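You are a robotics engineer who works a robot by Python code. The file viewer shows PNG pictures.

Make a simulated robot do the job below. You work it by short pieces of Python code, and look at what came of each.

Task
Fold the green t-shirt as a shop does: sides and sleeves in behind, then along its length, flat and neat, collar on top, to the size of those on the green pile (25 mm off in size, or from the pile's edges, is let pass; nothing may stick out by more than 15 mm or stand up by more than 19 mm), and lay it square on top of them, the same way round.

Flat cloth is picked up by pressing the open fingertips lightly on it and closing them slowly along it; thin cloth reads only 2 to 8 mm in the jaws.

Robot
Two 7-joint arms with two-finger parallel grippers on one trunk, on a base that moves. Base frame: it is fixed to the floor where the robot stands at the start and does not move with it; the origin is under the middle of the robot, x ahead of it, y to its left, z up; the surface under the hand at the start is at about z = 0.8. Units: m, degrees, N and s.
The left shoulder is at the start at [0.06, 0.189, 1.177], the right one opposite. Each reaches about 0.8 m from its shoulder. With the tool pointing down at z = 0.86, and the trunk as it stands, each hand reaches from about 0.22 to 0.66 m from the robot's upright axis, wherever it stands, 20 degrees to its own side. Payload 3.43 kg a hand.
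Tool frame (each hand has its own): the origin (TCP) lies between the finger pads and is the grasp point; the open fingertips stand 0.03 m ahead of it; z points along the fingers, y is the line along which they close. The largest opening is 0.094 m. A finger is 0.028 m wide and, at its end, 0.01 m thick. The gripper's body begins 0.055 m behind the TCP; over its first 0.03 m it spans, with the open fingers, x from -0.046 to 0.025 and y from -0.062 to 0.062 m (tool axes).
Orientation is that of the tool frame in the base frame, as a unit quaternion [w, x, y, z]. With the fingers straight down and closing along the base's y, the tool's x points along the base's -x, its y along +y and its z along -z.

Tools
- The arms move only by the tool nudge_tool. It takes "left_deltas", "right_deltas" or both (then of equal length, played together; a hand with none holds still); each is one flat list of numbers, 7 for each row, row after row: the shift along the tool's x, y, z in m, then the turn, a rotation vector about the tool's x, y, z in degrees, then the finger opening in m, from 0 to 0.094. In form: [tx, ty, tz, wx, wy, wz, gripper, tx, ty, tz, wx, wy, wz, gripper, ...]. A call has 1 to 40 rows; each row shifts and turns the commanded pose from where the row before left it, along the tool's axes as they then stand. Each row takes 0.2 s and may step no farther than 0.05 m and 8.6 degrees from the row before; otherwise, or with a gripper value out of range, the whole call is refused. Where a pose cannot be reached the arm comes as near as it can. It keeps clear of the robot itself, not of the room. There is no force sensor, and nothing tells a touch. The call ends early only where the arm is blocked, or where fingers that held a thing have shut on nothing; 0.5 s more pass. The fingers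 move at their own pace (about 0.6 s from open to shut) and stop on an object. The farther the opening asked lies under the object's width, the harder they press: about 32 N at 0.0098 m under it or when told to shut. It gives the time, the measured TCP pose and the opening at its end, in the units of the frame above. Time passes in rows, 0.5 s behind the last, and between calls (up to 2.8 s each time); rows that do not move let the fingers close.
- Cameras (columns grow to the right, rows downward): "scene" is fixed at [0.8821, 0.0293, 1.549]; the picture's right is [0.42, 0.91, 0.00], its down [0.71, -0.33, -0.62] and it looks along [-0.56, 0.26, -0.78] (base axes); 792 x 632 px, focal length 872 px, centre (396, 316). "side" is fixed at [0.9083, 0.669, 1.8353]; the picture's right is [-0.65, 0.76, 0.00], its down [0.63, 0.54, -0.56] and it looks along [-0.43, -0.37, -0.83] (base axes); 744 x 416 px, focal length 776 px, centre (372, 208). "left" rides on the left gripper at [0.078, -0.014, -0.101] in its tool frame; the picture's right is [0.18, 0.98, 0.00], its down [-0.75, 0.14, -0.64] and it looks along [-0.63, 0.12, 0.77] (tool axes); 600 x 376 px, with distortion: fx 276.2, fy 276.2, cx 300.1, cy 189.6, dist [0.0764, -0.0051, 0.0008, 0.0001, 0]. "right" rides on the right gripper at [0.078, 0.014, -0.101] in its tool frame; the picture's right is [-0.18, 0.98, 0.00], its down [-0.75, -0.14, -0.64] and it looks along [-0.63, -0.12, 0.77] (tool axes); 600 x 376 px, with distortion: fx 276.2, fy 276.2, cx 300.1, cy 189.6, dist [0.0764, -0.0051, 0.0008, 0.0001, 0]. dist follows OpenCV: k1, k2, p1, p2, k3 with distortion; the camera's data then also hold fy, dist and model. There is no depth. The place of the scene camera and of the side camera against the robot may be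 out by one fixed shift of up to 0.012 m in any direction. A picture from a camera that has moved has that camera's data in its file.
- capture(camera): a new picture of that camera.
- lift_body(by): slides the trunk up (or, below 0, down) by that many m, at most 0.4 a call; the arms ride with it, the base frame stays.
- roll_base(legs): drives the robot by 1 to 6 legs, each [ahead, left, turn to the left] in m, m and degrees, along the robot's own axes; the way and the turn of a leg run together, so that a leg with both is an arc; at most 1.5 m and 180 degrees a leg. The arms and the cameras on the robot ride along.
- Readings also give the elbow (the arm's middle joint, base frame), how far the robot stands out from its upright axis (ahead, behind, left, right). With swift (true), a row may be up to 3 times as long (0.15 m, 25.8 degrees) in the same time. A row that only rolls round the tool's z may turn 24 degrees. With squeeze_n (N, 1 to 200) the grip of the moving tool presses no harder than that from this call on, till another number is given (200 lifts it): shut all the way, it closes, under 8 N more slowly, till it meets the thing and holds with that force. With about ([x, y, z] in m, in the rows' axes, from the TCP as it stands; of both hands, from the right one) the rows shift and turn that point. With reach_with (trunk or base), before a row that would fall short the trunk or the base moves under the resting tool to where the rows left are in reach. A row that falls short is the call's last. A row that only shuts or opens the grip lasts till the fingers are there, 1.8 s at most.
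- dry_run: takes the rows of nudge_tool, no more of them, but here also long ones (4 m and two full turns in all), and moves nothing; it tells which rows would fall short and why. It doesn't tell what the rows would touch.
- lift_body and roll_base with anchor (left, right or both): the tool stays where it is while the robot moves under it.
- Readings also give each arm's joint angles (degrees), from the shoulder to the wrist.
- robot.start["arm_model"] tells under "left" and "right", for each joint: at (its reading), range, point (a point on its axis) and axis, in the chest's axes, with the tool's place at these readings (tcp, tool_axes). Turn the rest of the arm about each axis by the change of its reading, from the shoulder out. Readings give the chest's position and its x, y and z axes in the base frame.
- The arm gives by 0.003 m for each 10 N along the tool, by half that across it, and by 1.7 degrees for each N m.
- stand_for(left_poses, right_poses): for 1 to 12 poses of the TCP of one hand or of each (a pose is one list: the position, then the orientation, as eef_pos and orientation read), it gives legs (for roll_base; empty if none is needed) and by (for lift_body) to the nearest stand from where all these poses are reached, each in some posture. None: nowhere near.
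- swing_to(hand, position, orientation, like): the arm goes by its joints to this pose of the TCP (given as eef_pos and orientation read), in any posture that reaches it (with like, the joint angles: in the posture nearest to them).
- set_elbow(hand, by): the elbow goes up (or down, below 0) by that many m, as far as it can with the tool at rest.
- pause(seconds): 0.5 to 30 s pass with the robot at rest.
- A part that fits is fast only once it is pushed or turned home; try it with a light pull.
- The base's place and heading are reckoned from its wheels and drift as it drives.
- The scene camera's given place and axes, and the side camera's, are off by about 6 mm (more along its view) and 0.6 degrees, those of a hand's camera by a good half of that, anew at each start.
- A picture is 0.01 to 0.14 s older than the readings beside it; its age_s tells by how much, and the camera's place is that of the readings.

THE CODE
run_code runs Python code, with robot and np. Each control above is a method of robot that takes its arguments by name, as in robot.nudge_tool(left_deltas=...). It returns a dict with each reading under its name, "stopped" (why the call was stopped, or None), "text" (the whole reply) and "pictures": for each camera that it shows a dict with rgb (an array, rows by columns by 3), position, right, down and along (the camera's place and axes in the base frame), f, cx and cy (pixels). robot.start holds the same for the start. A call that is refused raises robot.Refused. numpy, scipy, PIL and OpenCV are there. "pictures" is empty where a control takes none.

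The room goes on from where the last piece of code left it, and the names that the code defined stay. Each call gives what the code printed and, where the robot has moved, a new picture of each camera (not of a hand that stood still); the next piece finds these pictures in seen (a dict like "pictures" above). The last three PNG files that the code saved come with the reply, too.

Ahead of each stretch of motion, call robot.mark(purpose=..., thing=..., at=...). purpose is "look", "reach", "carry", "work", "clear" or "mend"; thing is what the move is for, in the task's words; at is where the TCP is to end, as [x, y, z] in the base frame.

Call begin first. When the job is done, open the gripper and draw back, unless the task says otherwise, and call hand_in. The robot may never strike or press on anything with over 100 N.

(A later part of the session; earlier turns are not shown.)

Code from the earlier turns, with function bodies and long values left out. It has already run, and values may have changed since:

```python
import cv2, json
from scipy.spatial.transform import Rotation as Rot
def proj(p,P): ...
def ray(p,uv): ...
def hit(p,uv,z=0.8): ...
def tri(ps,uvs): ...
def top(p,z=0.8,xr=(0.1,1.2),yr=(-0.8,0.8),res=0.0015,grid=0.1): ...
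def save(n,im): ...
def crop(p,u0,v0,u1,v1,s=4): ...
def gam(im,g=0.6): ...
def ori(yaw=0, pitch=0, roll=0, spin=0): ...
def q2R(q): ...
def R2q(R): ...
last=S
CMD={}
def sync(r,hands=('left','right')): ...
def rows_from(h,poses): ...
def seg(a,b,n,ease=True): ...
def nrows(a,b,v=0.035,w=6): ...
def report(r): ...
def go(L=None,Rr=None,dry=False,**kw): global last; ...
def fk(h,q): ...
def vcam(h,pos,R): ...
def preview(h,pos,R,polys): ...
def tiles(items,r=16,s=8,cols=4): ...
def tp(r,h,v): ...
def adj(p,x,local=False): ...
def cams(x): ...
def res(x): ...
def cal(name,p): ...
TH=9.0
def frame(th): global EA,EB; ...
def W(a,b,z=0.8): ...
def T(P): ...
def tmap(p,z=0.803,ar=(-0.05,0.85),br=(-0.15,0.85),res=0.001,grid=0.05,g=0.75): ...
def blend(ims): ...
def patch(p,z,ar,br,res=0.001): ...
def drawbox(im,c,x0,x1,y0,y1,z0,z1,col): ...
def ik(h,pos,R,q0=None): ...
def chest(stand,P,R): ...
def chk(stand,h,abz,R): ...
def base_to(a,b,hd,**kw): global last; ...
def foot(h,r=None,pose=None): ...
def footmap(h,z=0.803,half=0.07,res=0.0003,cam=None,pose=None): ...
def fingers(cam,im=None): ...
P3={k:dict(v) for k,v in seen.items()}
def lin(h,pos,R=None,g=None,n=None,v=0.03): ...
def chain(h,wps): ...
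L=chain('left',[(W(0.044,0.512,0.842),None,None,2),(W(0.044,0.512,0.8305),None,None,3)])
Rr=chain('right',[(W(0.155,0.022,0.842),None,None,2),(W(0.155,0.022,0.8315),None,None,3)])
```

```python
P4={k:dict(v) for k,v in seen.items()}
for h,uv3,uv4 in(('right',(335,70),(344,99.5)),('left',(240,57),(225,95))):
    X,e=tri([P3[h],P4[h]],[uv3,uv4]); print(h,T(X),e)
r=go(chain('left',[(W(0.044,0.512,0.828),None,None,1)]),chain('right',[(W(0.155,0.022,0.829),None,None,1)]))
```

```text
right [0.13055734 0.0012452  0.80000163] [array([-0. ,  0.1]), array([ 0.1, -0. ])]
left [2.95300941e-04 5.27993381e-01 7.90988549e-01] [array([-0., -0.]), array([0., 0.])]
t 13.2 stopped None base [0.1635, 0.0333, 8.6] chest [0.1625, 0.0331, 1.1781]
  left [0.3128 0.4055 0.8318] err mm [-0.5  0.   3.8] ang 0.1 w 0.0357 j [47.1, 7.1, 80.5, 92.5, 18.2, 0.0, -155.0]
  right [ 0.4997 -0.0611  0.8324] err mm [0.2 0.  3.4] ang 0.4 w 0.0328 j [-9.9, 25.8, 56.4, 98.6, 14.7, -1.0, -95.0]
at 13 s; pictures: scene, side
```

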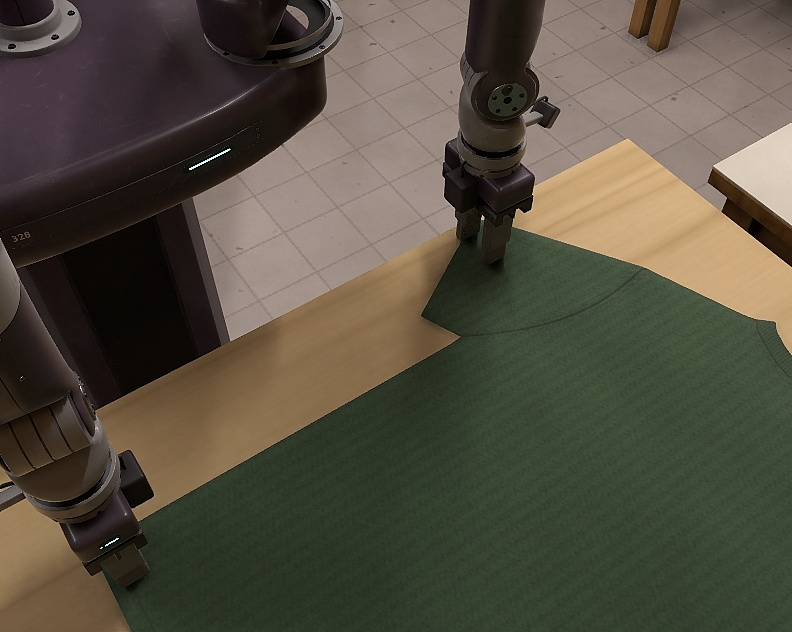

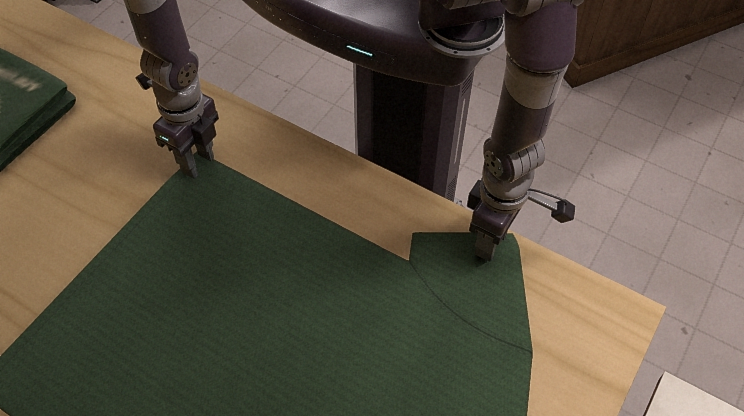

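```python
def pinch(h,dirv,z,steps,shift):
    p,R,g=CMD[h]; out=[]
    for w in steps:
        s=(g-max(w,0.004))/(g-0.004)
        q=p+np.asarray(dirv)*shift*s; q[2]=z; out.append((q,R,w))
    return out
robot.mark(purpose='reach',thing='near sleeve and hem corner of the green t-shirt',at=list(map(float,W(0.058,0.512,0.83))))
L=pinch('left',EA,0.8298,[0.032,0.028,0.024,0.020,0.016,0.012,0,0,0],0.014)
Rr=pinch('right',EA,0.8303,[0.030,0.0265,0.023,0.0195,0.016,0.012,0,0,0],0.013)
r=go(L,Rr)
```

```text
t 15.1 stopped None base [0.1635, 0.0332, 8.6] chest [0.162, 0.0334, 1.1777]
  left [0.3248 0.4066 0.8322] err mm [-2.3 -1.1  2.4] ang 0.3 w 0.0049 j [44.6, 10.1, 76.8, 93.5, 19.1, -0.5, -153.3]
  right [ 0.5105 -0.0599  0.8326] err mm [-1.9 -0.8  2.3] ang 0.3 w 0.0032 j [-9.3, 28.4, 52.6, 99.0, 13.9, -0.2, -94.6]
at 15 s; pictures: scene, right, left, side
```

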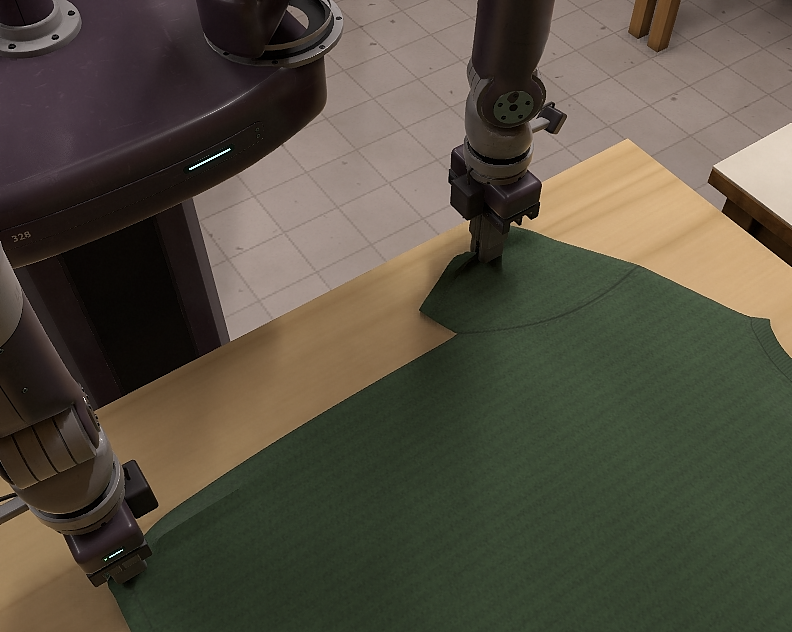

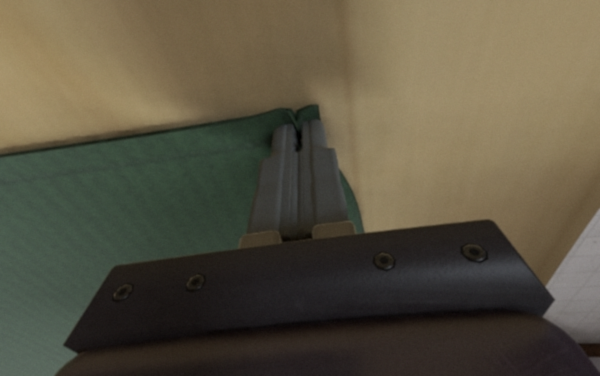

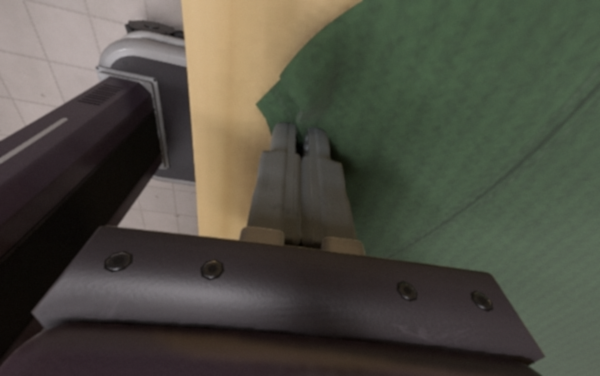

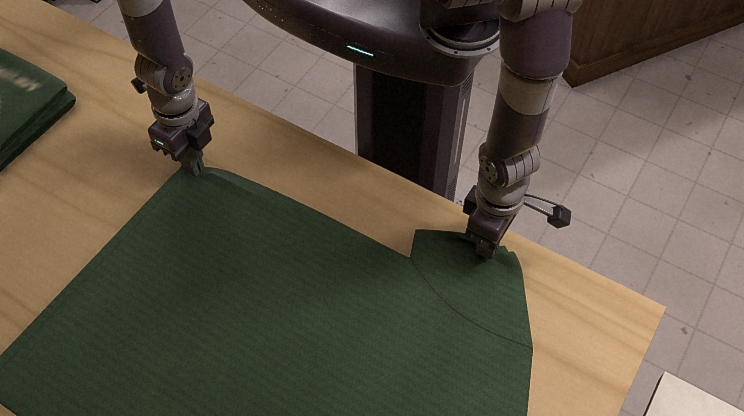

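```python
def fixedmap(z=0.803,ar=(-0.05,0.65),br=(-0.15,0.85),res=0.001,src=None,cam='scene',**k):
    src=src or seen
    return tmap(cal(cam,src[cam]),z=z,ar=ar,br=br,res=res,**k)
save('a',fixedmap()); save('b',fixedmap(cam='side'))
for h in('left','right'): print(h,T(last[h+'_eef_pos']))
save('c',np.hstack([gam(crop(seen['right'],240,80,360,190,4)),gam(crop(seen['left'],240,80,360,190,4))]))
```

```text
left [0.05557573 0.51131849 0.8322    ]
right [0.16601278 0.02151199 0.8326    ]
at 15 s; pictures: a.png, b.png, c.png
```

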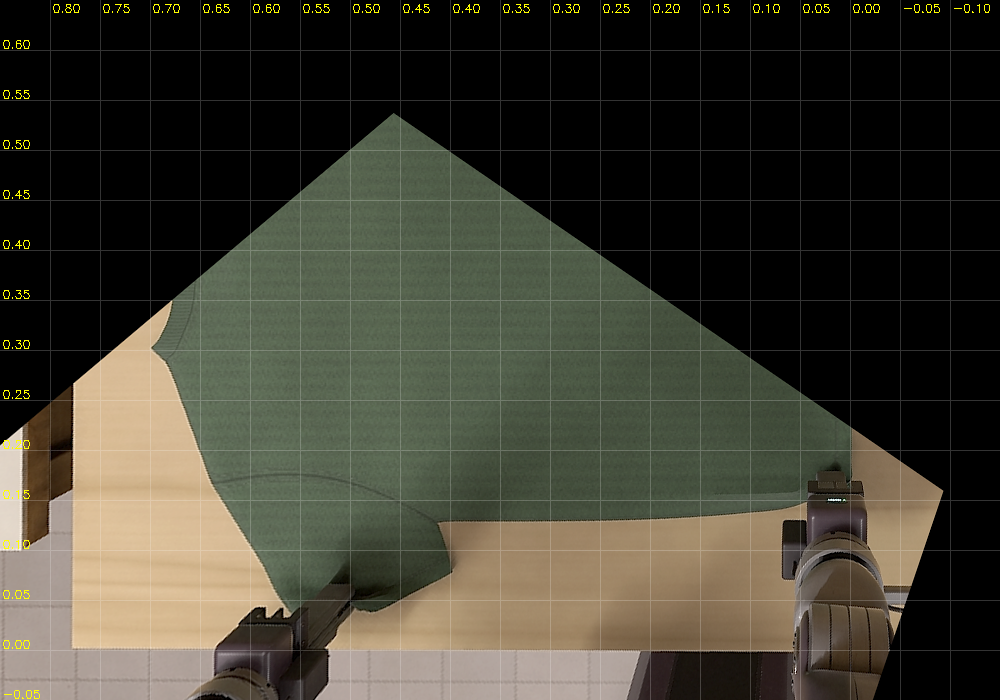

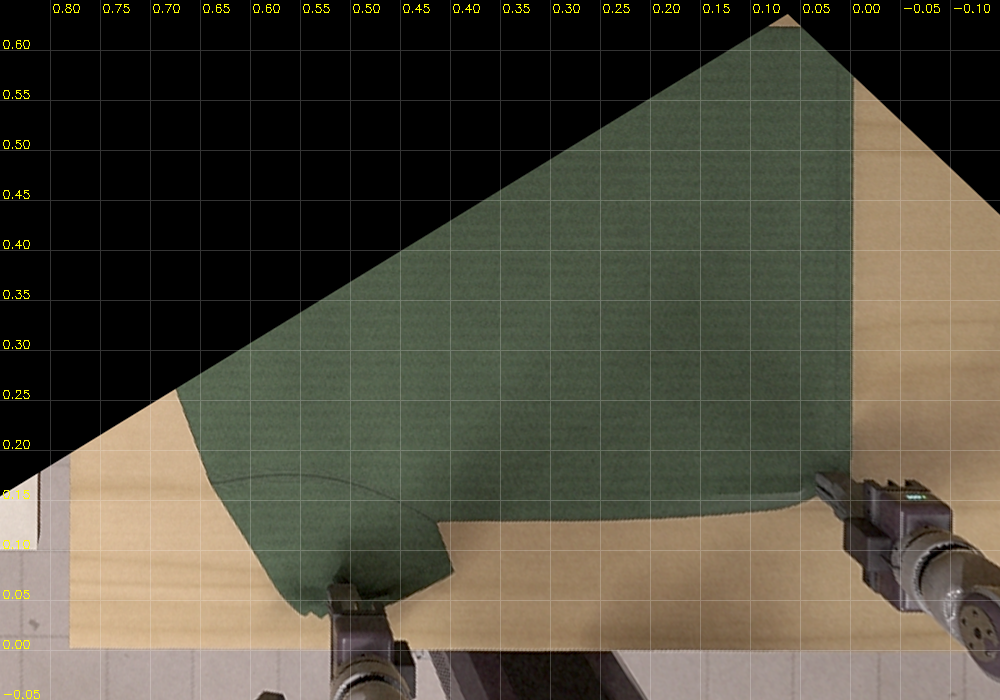

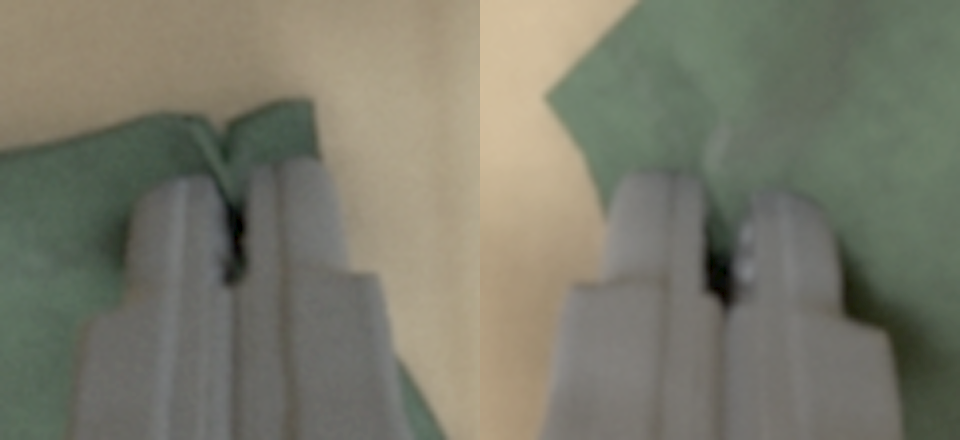

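```python
def arc(h,a0,af,aend,b0,b1,z0,z1,k,phis,R=None,g=0.0):
    out=[]; Ls=abs(af-a0)
    for ph in phis:
        c=np.cos(np.radians(ph)); s=np.sin(np.radians(ph)); t=ph/180
        a=af+(a0-af)*c if ph<=90 else af-(aend-af)*c
        z=z0+(z1-z0)*t+k*Ls*s
        Rr_=CMD[h][1] if R is None else R(t)
        tip=W(a,b0+(b1-b0)*t,z)
        out.append((tip-Rr_.apply([0,0,0.03]),Rr_,g))
    return out
AL=dict(a0=0.057,af=0.243,aend=0.419,b0=0.512,b1=0.511,z0=0.802,z1=0.816,k=0.85)
AR=dict(a0=0.167,af=0.245,aend=0.313,b0=0.022,b1=0.021,z0=0.8025,z1=0.816,k=0.85)
ph=[4,10,18,27,36,45,54,63,72,81,90,98,105]
robot.mark(purpose='work',thing='fold near side and sleeve of the green t-shirt',at=list(map(float,W(0.419,0.511,0.846))))
r=go(arc('left',phis=ph,**AL),arc('right',phis=ph,**AR))
```

```text
t 18.4 stopped None base [0.1636, 0.0332, 8.6] chest [0.1654, 0.0339, 1.1779]
  left [0.5553 0.4432 0.9926] err mm [ 0.4  0.1 -0.3] ang 0.1 w 0.0029 j [22.0, 43.1, -5.6, 107.0, 0.2, 35.4, -111.9]
  right [ 0.6064 -0.045   0.9031] err mm [ 0.5 -0.1 -1.3] ang 0.3 w 0.002 j [-6.9, 50.1, -2.5, 117.4, -0.1, 14.7, -83.0]
at 19 s; pictures: scene, right, left, side
```

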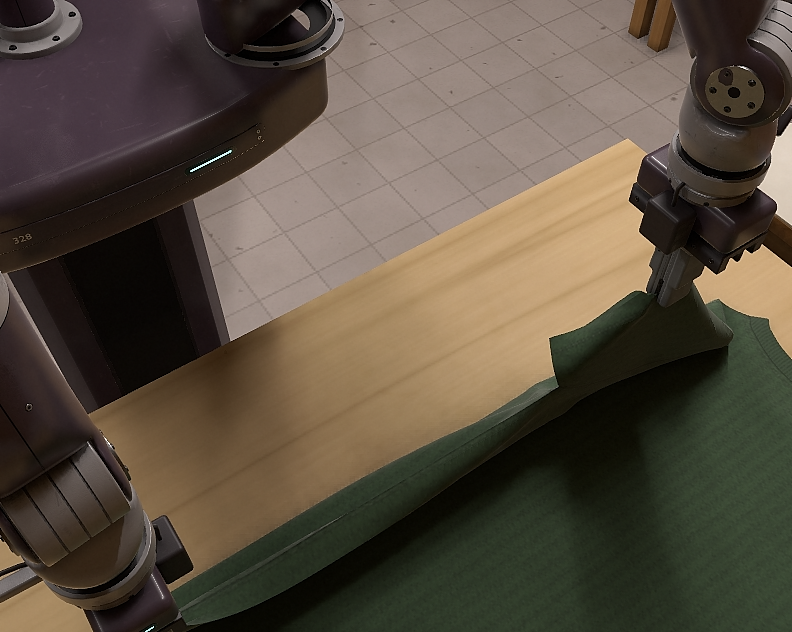

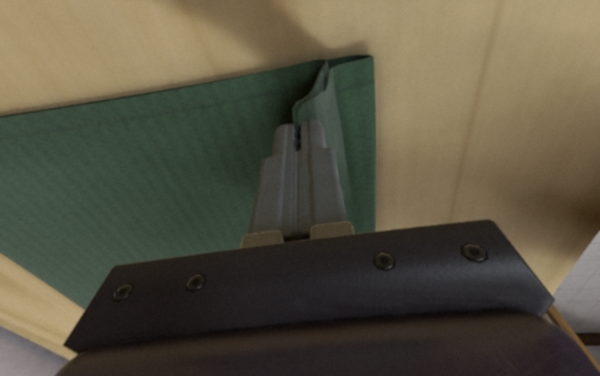

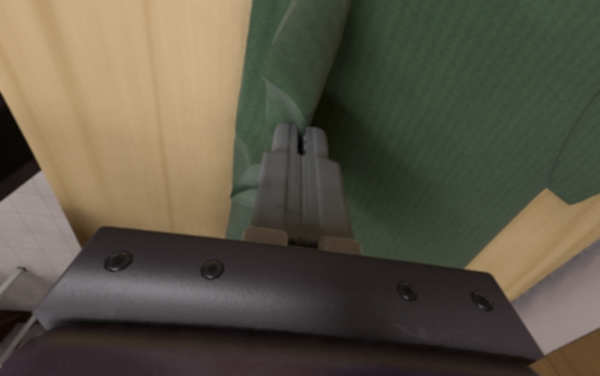

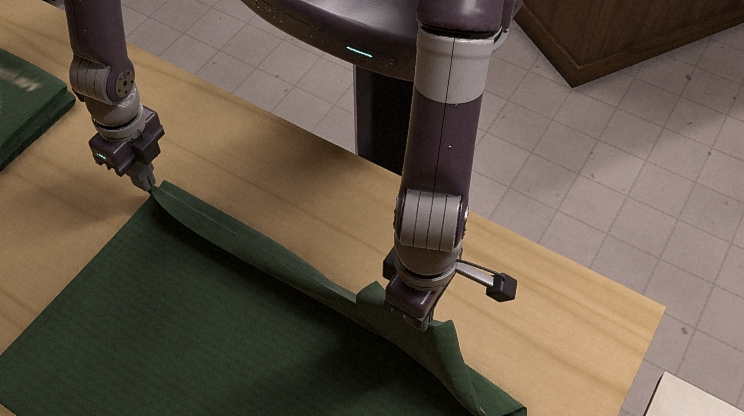

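```python
def lean(base,deg):  # deg>0: fingers point toward +a
    return Rot.from_rotvec(-EB*np.radians(deg))*base
RL=lambda t: lean(ori(TH-90),-8*np.clip((t-105/180)/(1-105/180),0,1))
RR=lambda t: lean(ori(TH+90),-30*np.clip((t-105/180)/(1-105/180),0,1))
AL.update(k=0.92); AR.update(k=0.92)
ph=[113,122,131,140,149,157,164,170]
L=arc('left',phis=ph,R=RL,**AL);Rr=arc('right',phis=ph,R=RR,**AR)
r=go(L,Rr,dry=True)
if 'every row' in r['text']: r=go(L,Rr)
```

```text
left hand would fall short: row 6, 7 (row 6: joint 6 at its end (1 is at the shoulder); short by 0.019 m and 1.0 degrees; no clear posture reaches the last pose from here; it does with the base 0.1 m ahead and 0.0 to the left; it does with the tool turned by [12.0, -9.0, -1.0] degrees about the base axes; with reach_with the robot looks for a place from which the rows are in reach)
right hand would fall short: row 7, 8 (row 7: joint 6 at its end (1 is at the shoulder); short by 0.008 m and 3.0 degrees; no clear posture reaches the last pose from here; it does with the base 0.1 m ahead and 0.0 to the left; it does with the tool turned by [2.0, -15.0, 0.0] degrees about the base axes; with reach_with the robot looks for a place from which the rows are in reach)
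at 19 s; pictures: scene, side
```

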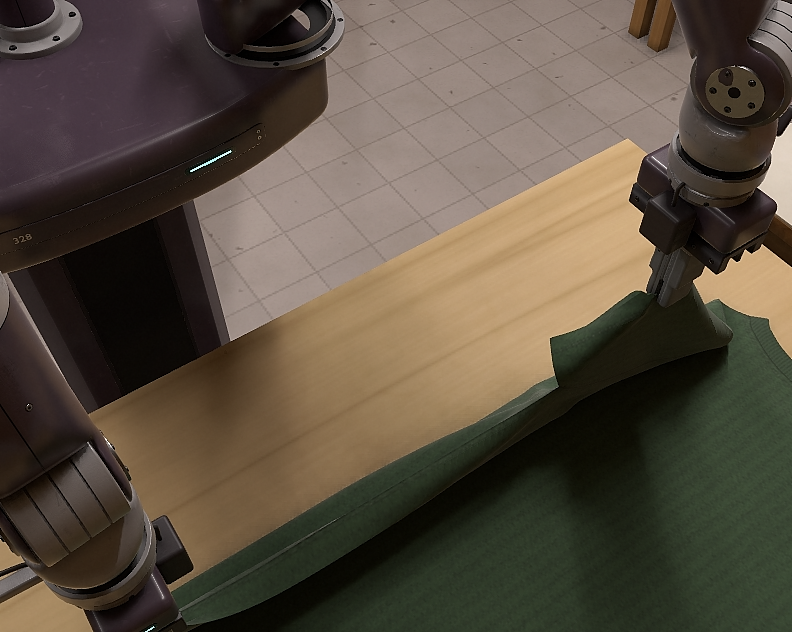

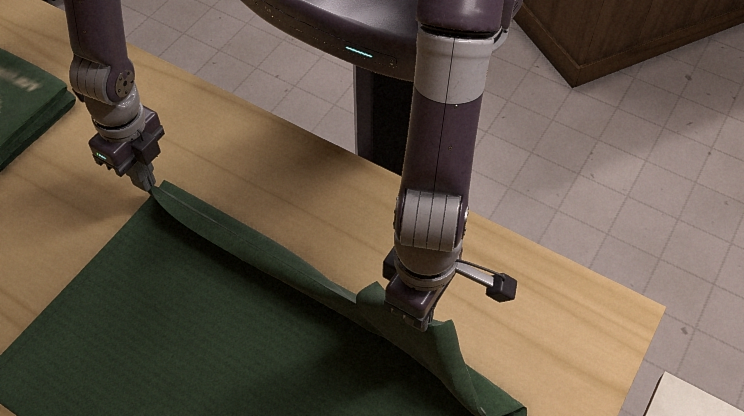

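```python
RR=lambda t: lean(ori(TH+90),-15*np.clip((t-105/180)/(1-105/180),0,1))
ph=[113,122,131,140,149,157,164,170,175,180]
L=arc('left',phis=ph,**AL);Rr=arc('right',phis=ph,R=RR,**AR)
r=go(L,Rr,dry=True)
if 'every row' in r['text']: r=go(L,Rr)
```

```text
every row is in reach
t 21.6 stopped None base [0.1636, 0.0332, 8.6] chest [0.1661, 0.0338, 1.1778]
  left [0.6843 0.464  0.8461] err mm [0.5 0.9 0.1] ang 0.1 w 0.0029 j [16.9, 82.1, -8.5, 59.0, -0.1, 47.2, -106.5]
  right [ 0.6643 -0.0366  0.8441] err mm [ 0.9 -0.4 -0.9] ang 0.2 w 0.0017 j [-5.3, 73.1, -8.0, 84.5, 1.6, 45.2, -86.1]
at 22 s; pictures: scene, right, left, side
```

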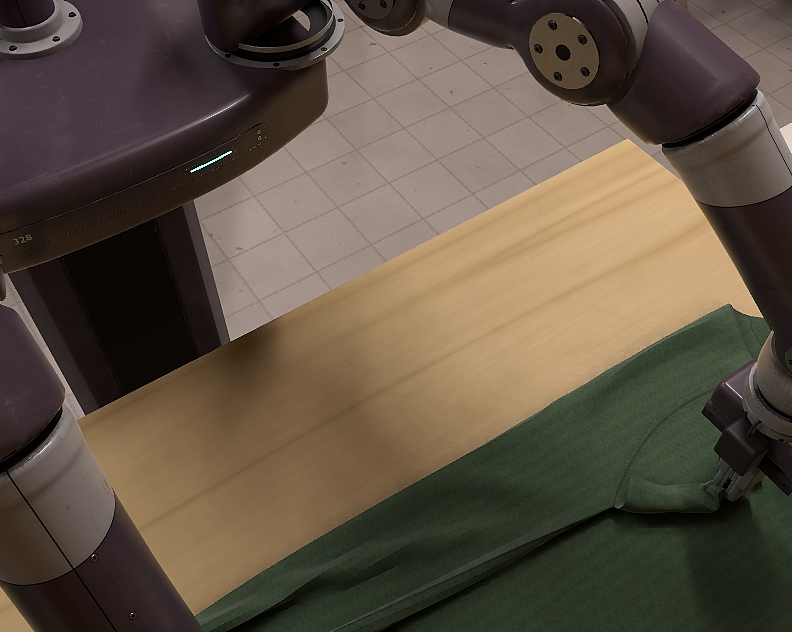

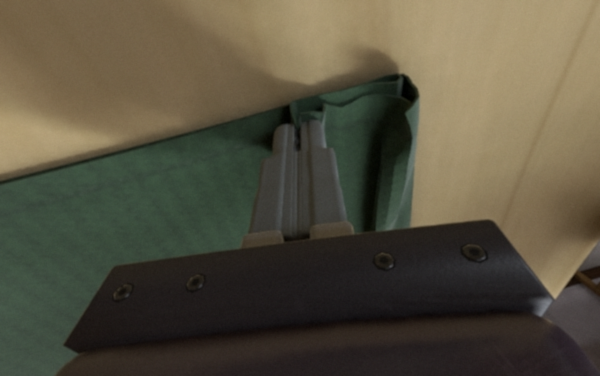

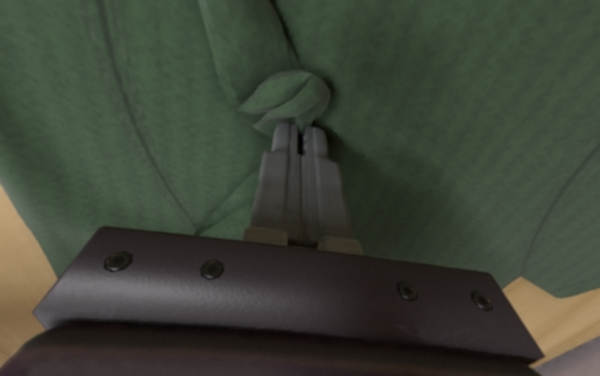

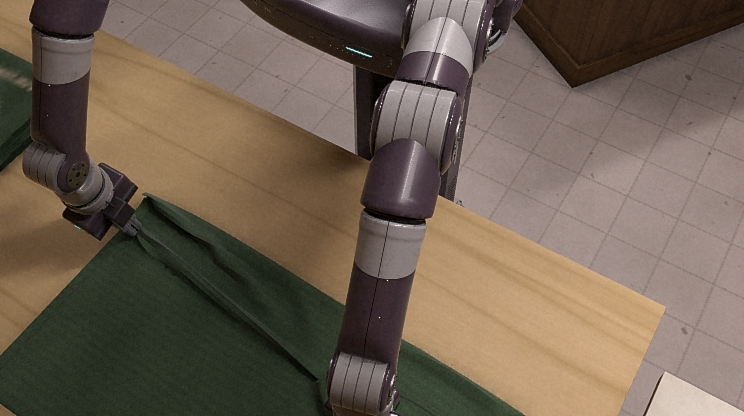

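```python
save('a',fixedmap(z=0.806,ar=(0.1,0.6),br=(-0.1,0.8),g=0.6)); save('b',fixedmap(cam='side',z=0.806,ar=(0.1,0.6),br=(-0.1,0.8),g=0.6))
save('c',np.hstack([gam(crop(seen['right'],250,50,450,230,3)),gam(crop(seen['left'],190,0,390,180,3))]))
```

```text
at 22 s; pictures: a.png, b.png, c.png
```

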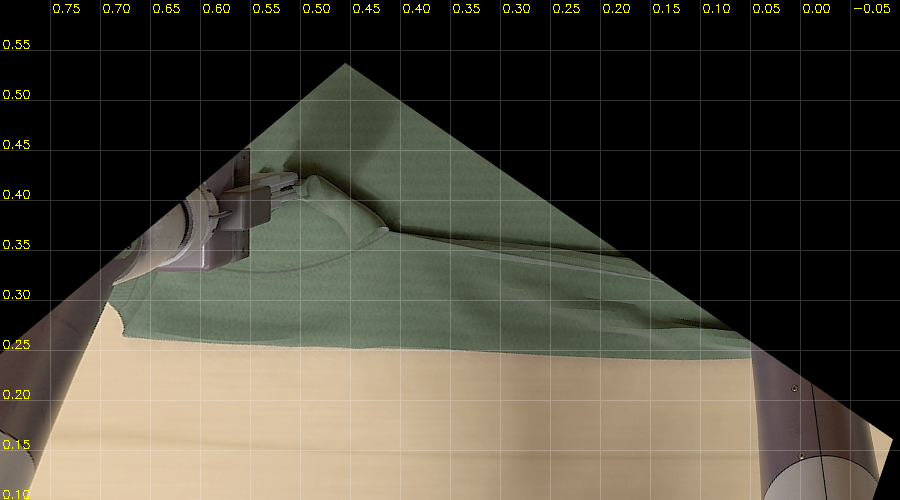

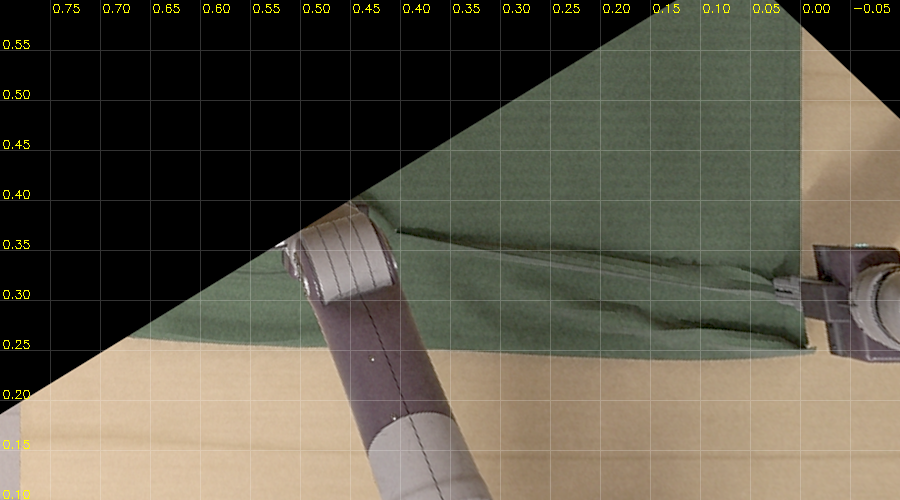

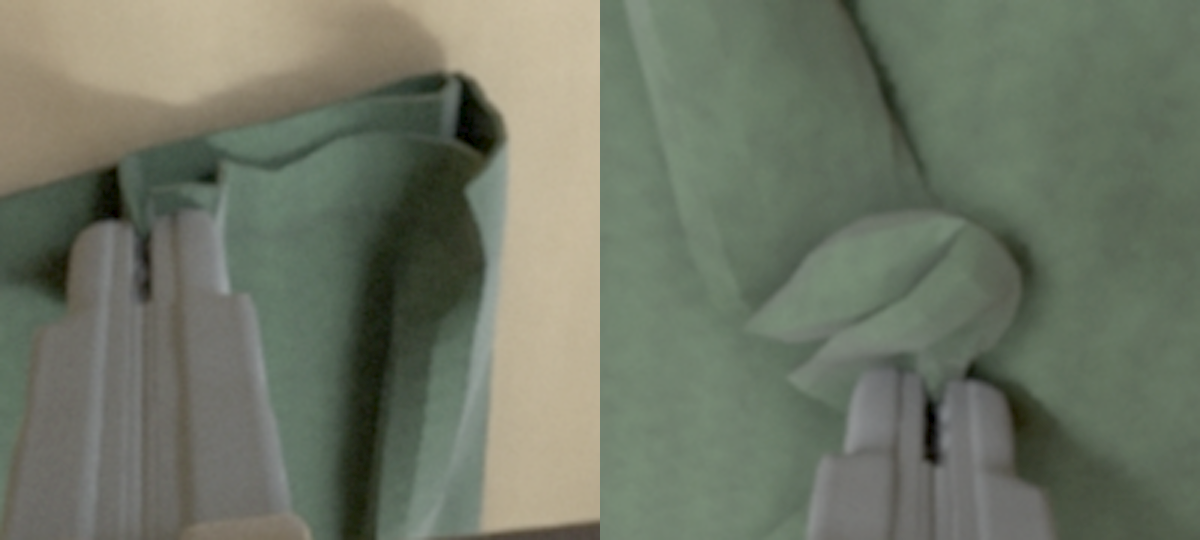

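```python
P5={k:dict(v) for k,v in seen.items()}
save('a',tmap(seen['left'],z=0.808,ar=(0.2,0.7),br=(0.15,0.65),res=0.0006,g=0.6))
save('b',tmap(seen['right'],z=0.808,ar=(0.2,0.5),br=(-0.06,0.24),res=0.0005,g=0.6))
save('c',gam(crop(seen['scene'],520,280,792,560,4),0.55))
for h in('left','right'): print(h,T(last[h+'_eef_pos']))
```

```text
left [0.41962903 0.51177361 0.8461    ]
right [0.32156417 0.02046551 0.8441    ]
at 22 s; pictures: a.png, b.png, c.png
```

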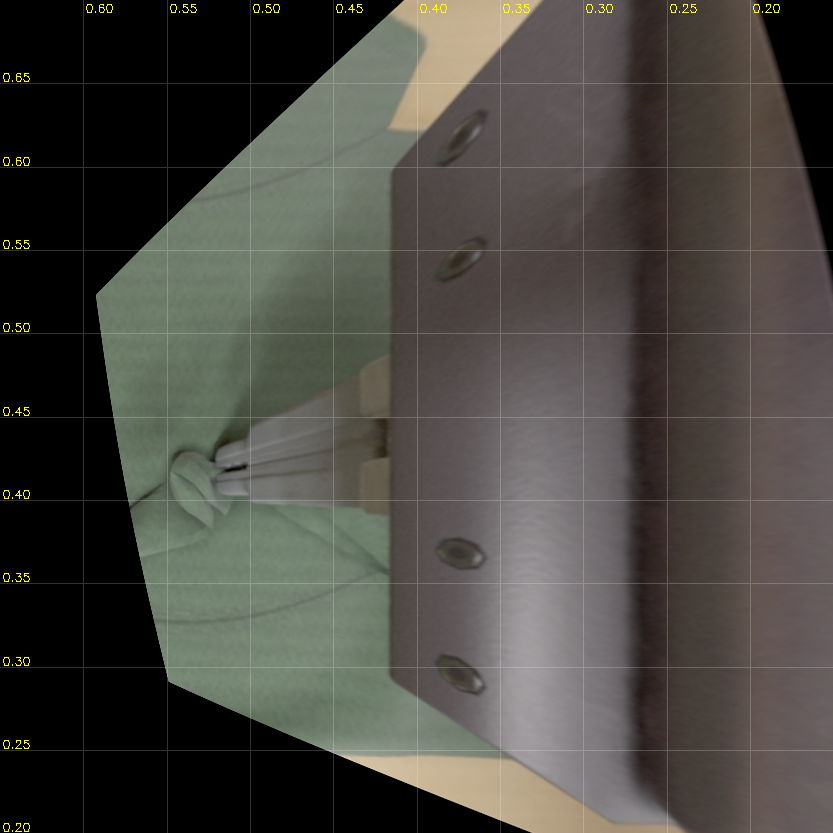

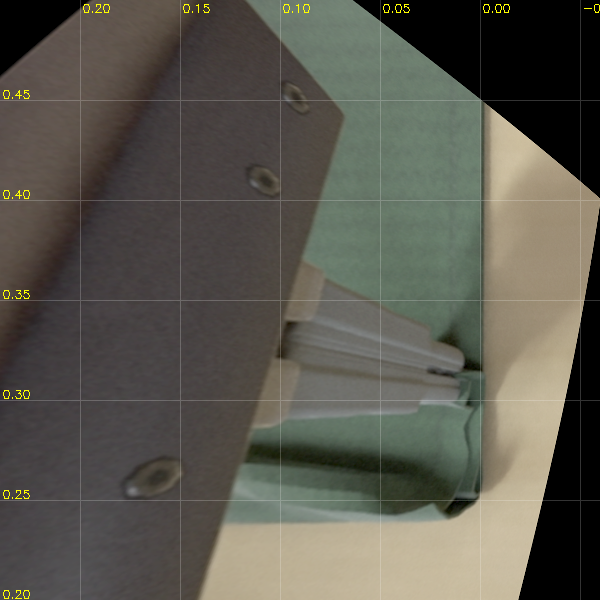

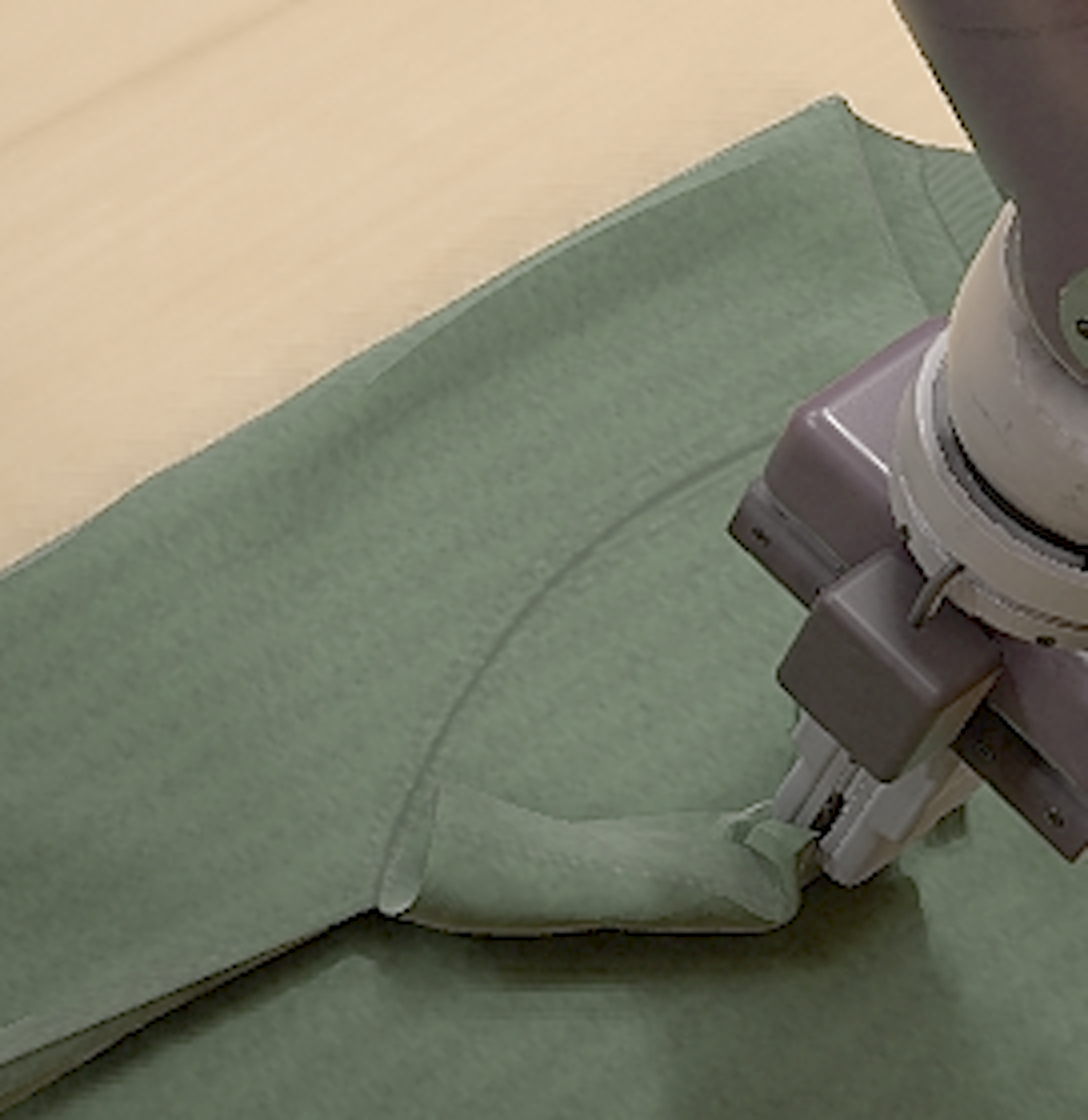

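```python
def tips(h,pts,R=None,g=0.0,z0=0.803):
    out=[]
    for i,(a,b,hh) in enumerate(pts):
        Ri=CMD[h][1] if R is None else (R[i] if isinstance(R,list) else R)
        out.append((W(a,b,z0+hh)-Ri.apply([0,0,0.03]),Ri,g))
    return out
pl=[(0.412,0.035),(0.395,0.07),(0.372,0.108),(0.342,0.142),(0.308,0.17),(0.272,0.188),(0.238,0.192),(0.21,0.18),(0.203,0.162),(0.208,0.155)]
pr=[(0.311,0.022),(0.305,0.036),(0.296,0.05),(0.284,0.063),(0.27,0.074),(0.256,0.08),(0.241,0.08),(0.228,0.073),(0.221,0.062),(0.22,0.056)]
Rs=[lean(ori(TH+90),-15*max(0,1-(i+1)/7)) for i in range(10)]
robot.mark(purpose='mend',thing='near fold of the green t-shirt',at=list(map(float,W(0.208,0.511,0.988))))
r=go(tips('left',[(a,0.511,h) for a,h in pl]),tips('right',[(a,0.021,h) for a,h in pr],R=Rs))
```

```text
t 24.1 stopped None base [0.1636, 0.0332, 8.6] chest [0.1646, 0.0337, 1.1775]
  left [0.4752 0.4301 0.9876] err mm [-0.2 -0.  -0.4] ang 0.4 w 0.0029 j [26.7, 30.3, 4.9, 120.1, -0.7, 24.6, -115.7]
  right [ 0.5645 -0.0522  0.8877] err mm [ 0.6 -0.2 -1.3] ang 0.3 w 0.0017 j [-7.6, 47.3, 3.7, 122.8, 0.8, 6.4, -83.3]
at 24 s; pictures: scene, right, left, side
```

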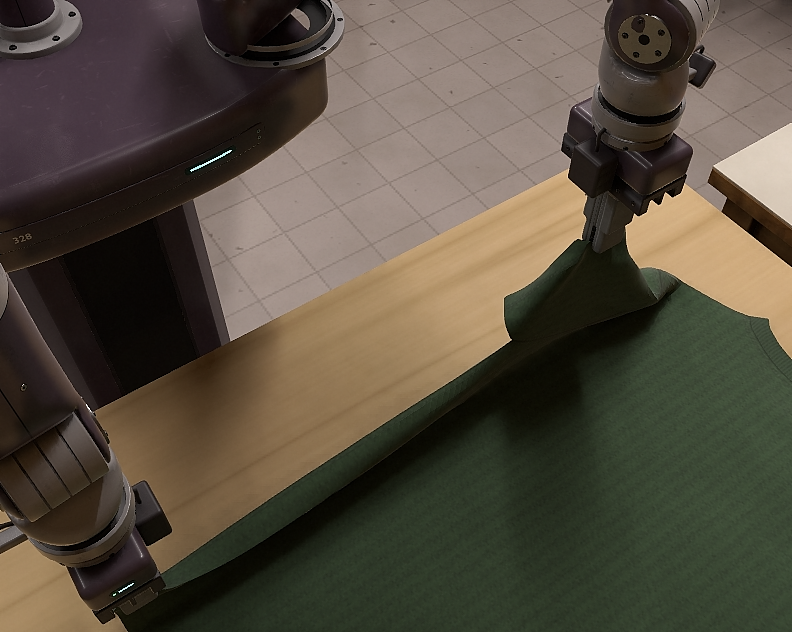

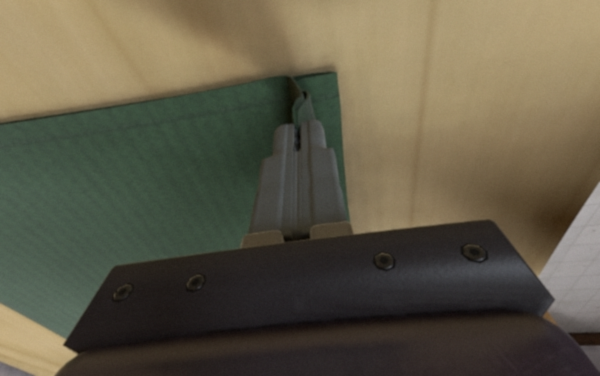

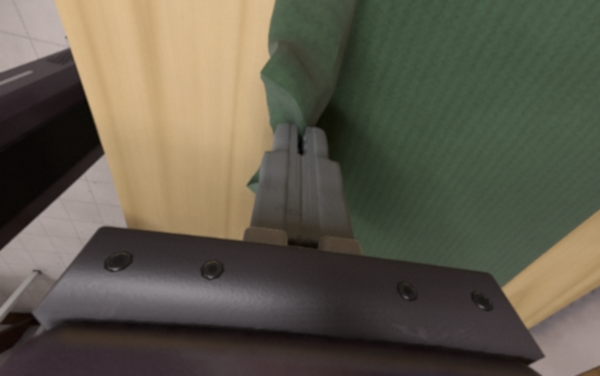

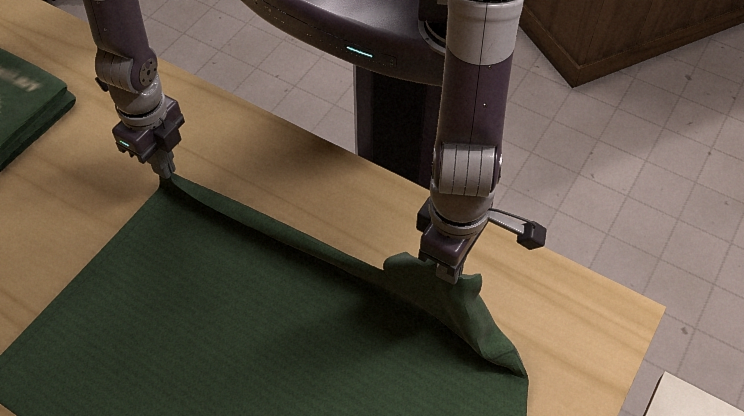

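```python
pl=[(0.222,0.166),(0.24,0.176),(0.258,0.166),(0.278,0.146),(0.298,0.125),(0.318,0.104),(0.34,0.082),(0.362,0.06),(0.384,0.039),(0.403,0.022),(0.414,0.014),(0.42,0.012)]
pr=[(0.23,0.064),(0.243,0.072),(0.258,0.063),(0.275,0.047),(0.29,0.033),(0.30,0.024),(0.306,0.018),(0.309,0.015),(0.311,0.013),(0.312,0.012),(0.313,0.012),(0.314,0.012)]
robot.mark(purpose='work',thing='fold near side and sleeve of the green t-shirt',at=list(map(float,W(0.42,0.511,0.845))))
r=go(tips('left',[(a,0.511,h) for a,h in pl]),tips('right',[(a,0.021,h) for a,h in pr]))
```

```text
t 28.1 stopped None base [0.1635, 0.0332, 8.6] chest [0.1656, 0.0337, 1.1778]
  left [0.6844 0.4634 0.8447] err mm [-0.4  0.1 -0.3] ang 0.3 w 0.0029 j [16.8, 81.0, -5.3, 56.6, -0.2, 47.7, -106.3]
  right [ 0.6572 -0.0371  0.8442] err mm [ 0.5  0.2 -0.8] ang 0.2 w 0.0017 j [-6.1, 62.7, -0.8, 99.3, -0.6, 18.8, -83.5]
at 28 s; pictures: scene, right, left, side
```

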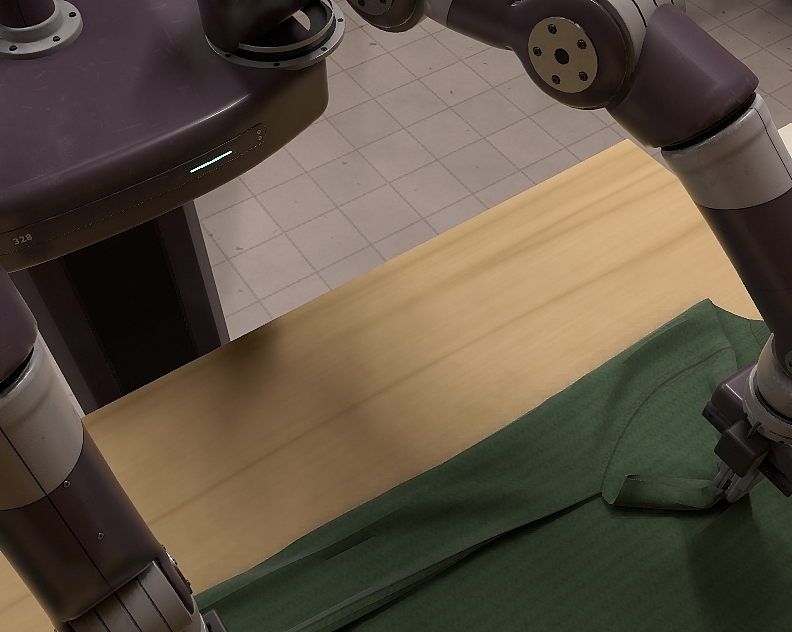

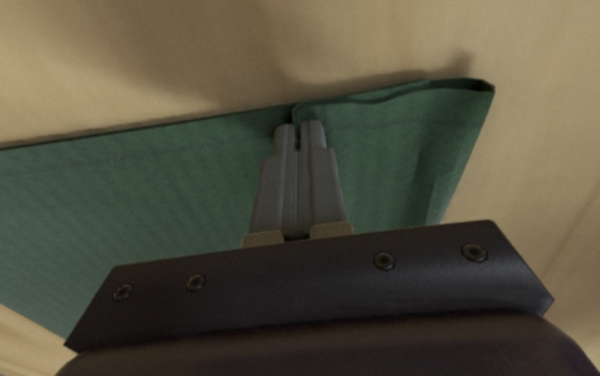

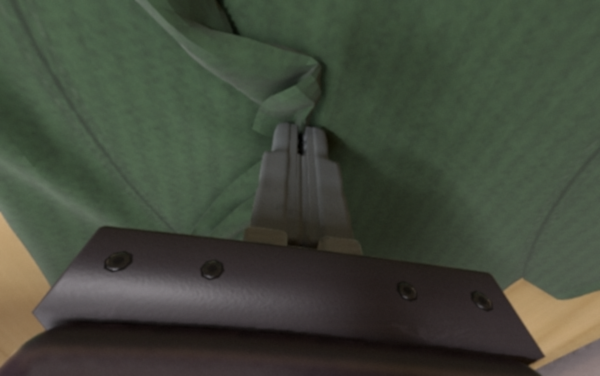

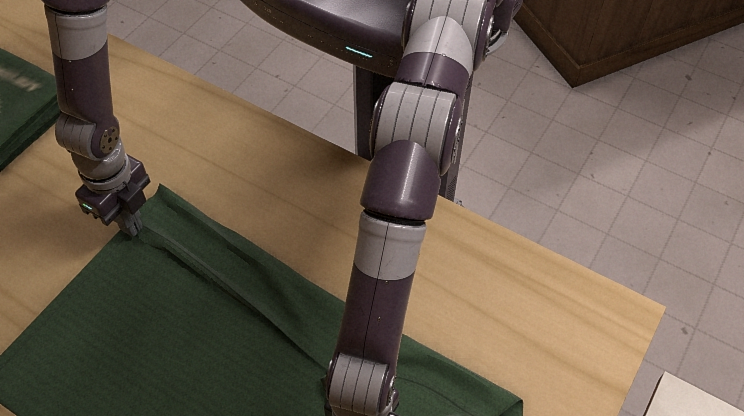

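```python
save('a',fixedmap(z=0.806,ar=(0.1,0.6),br=(-0.1,0.8),g=0.6)); save('b',fixedmap(cam='side',z=0.806,ar=(0.1,0.6),br=(-0.1,0.8),g=0.6))
save('c',np.hstack([gam(crop(seen['right'],250,50,450,230,3)),gam(crop(seen['left'],190,0,390,180,3))]))
```

```text
at 28 s; pictures: a.png, b.png, c.png
```

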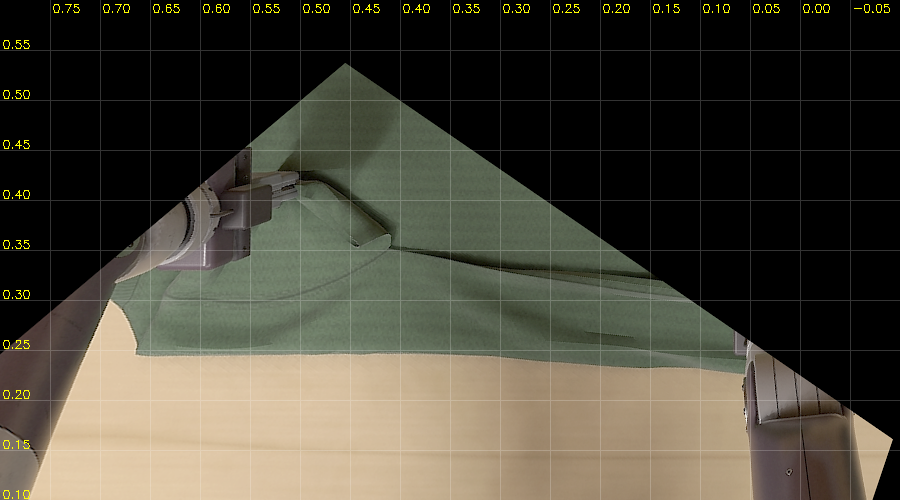

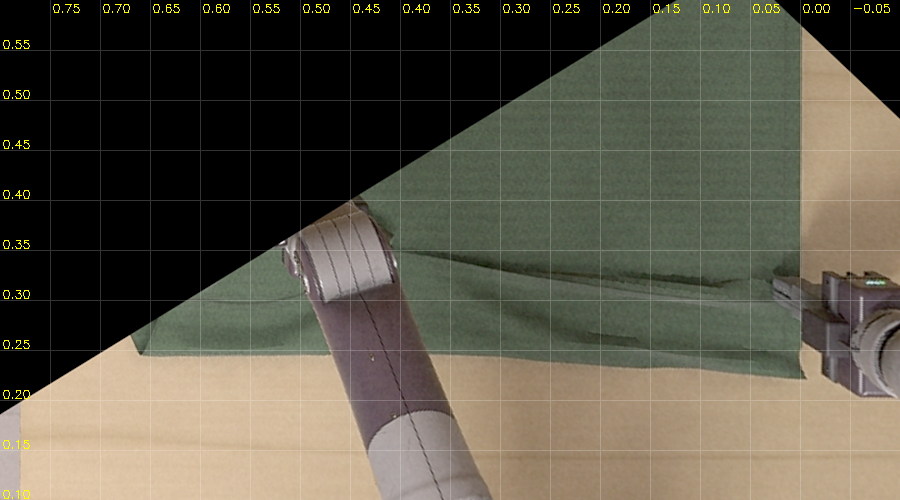

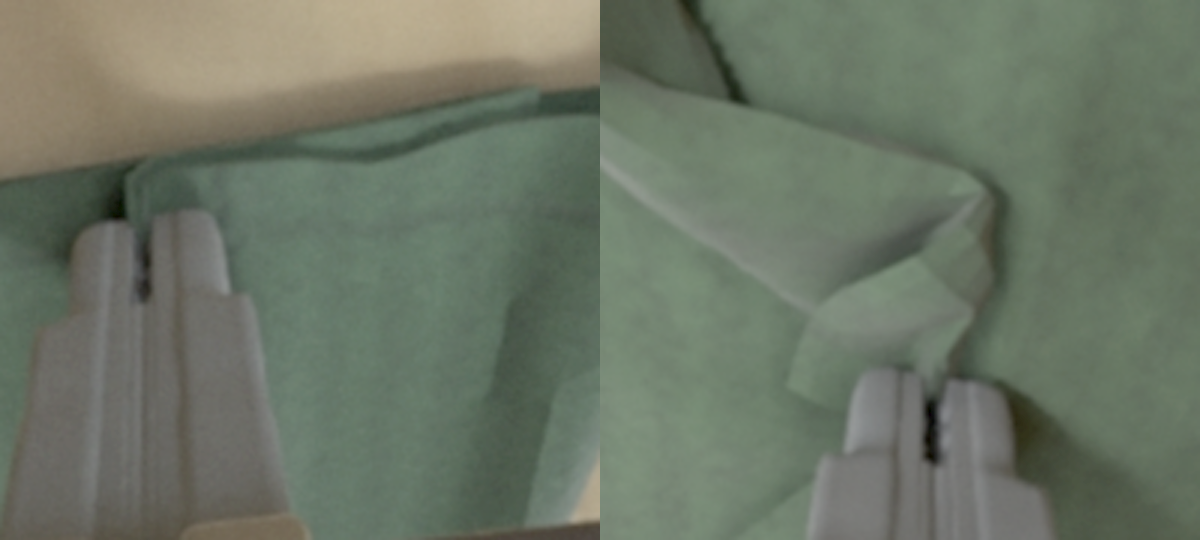

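```python
robot.mark(purpose='work',thing='straighten near fold of the green t-shirt',at=list(map(float,W(0.352,0.021,0.845))))
r=go(None,tips('right',[(a,0.020,0.012) for a in (0.321,0.330,0.339,0.347,0.352)]))
sn={k:robot.capture(camera=k)['pictures'][k] for k in('scene','side')}
save('a',np.vstack([fixedmap(z=0.806,ar=(0.15,0.5),br=(-0.1,0.8),g=0.6,src=sn),fixedmap(cam='side',z=0.806,ar=(0.15,0.5),br=(-0.1,0.8),g=0.6,src=sn)]))
```

```text
t 29.6 stopped None base [0.1636, 0.0333, 8.6] chest [0.1658, 0.0338, 1.1778]
  left [0.6846 0.4637 0.8449] err mm [-0.2  0.4 -0.1] ang 0.3 w 0.0029 j [16.8, 81.0, -5.3, 56.6, -0.2, 47.6, -106.4]
  right [ 0.6949 -0.0329  0.8439] err mm [ 0.5 -0.6 -1.1] ang 0.1 w 0.0017 j [-5.4, 67.4, -3.5, 89.8, -0.3, 26.2, -84.5]
at 30 s; pictures: scene, right, side, a.png
```

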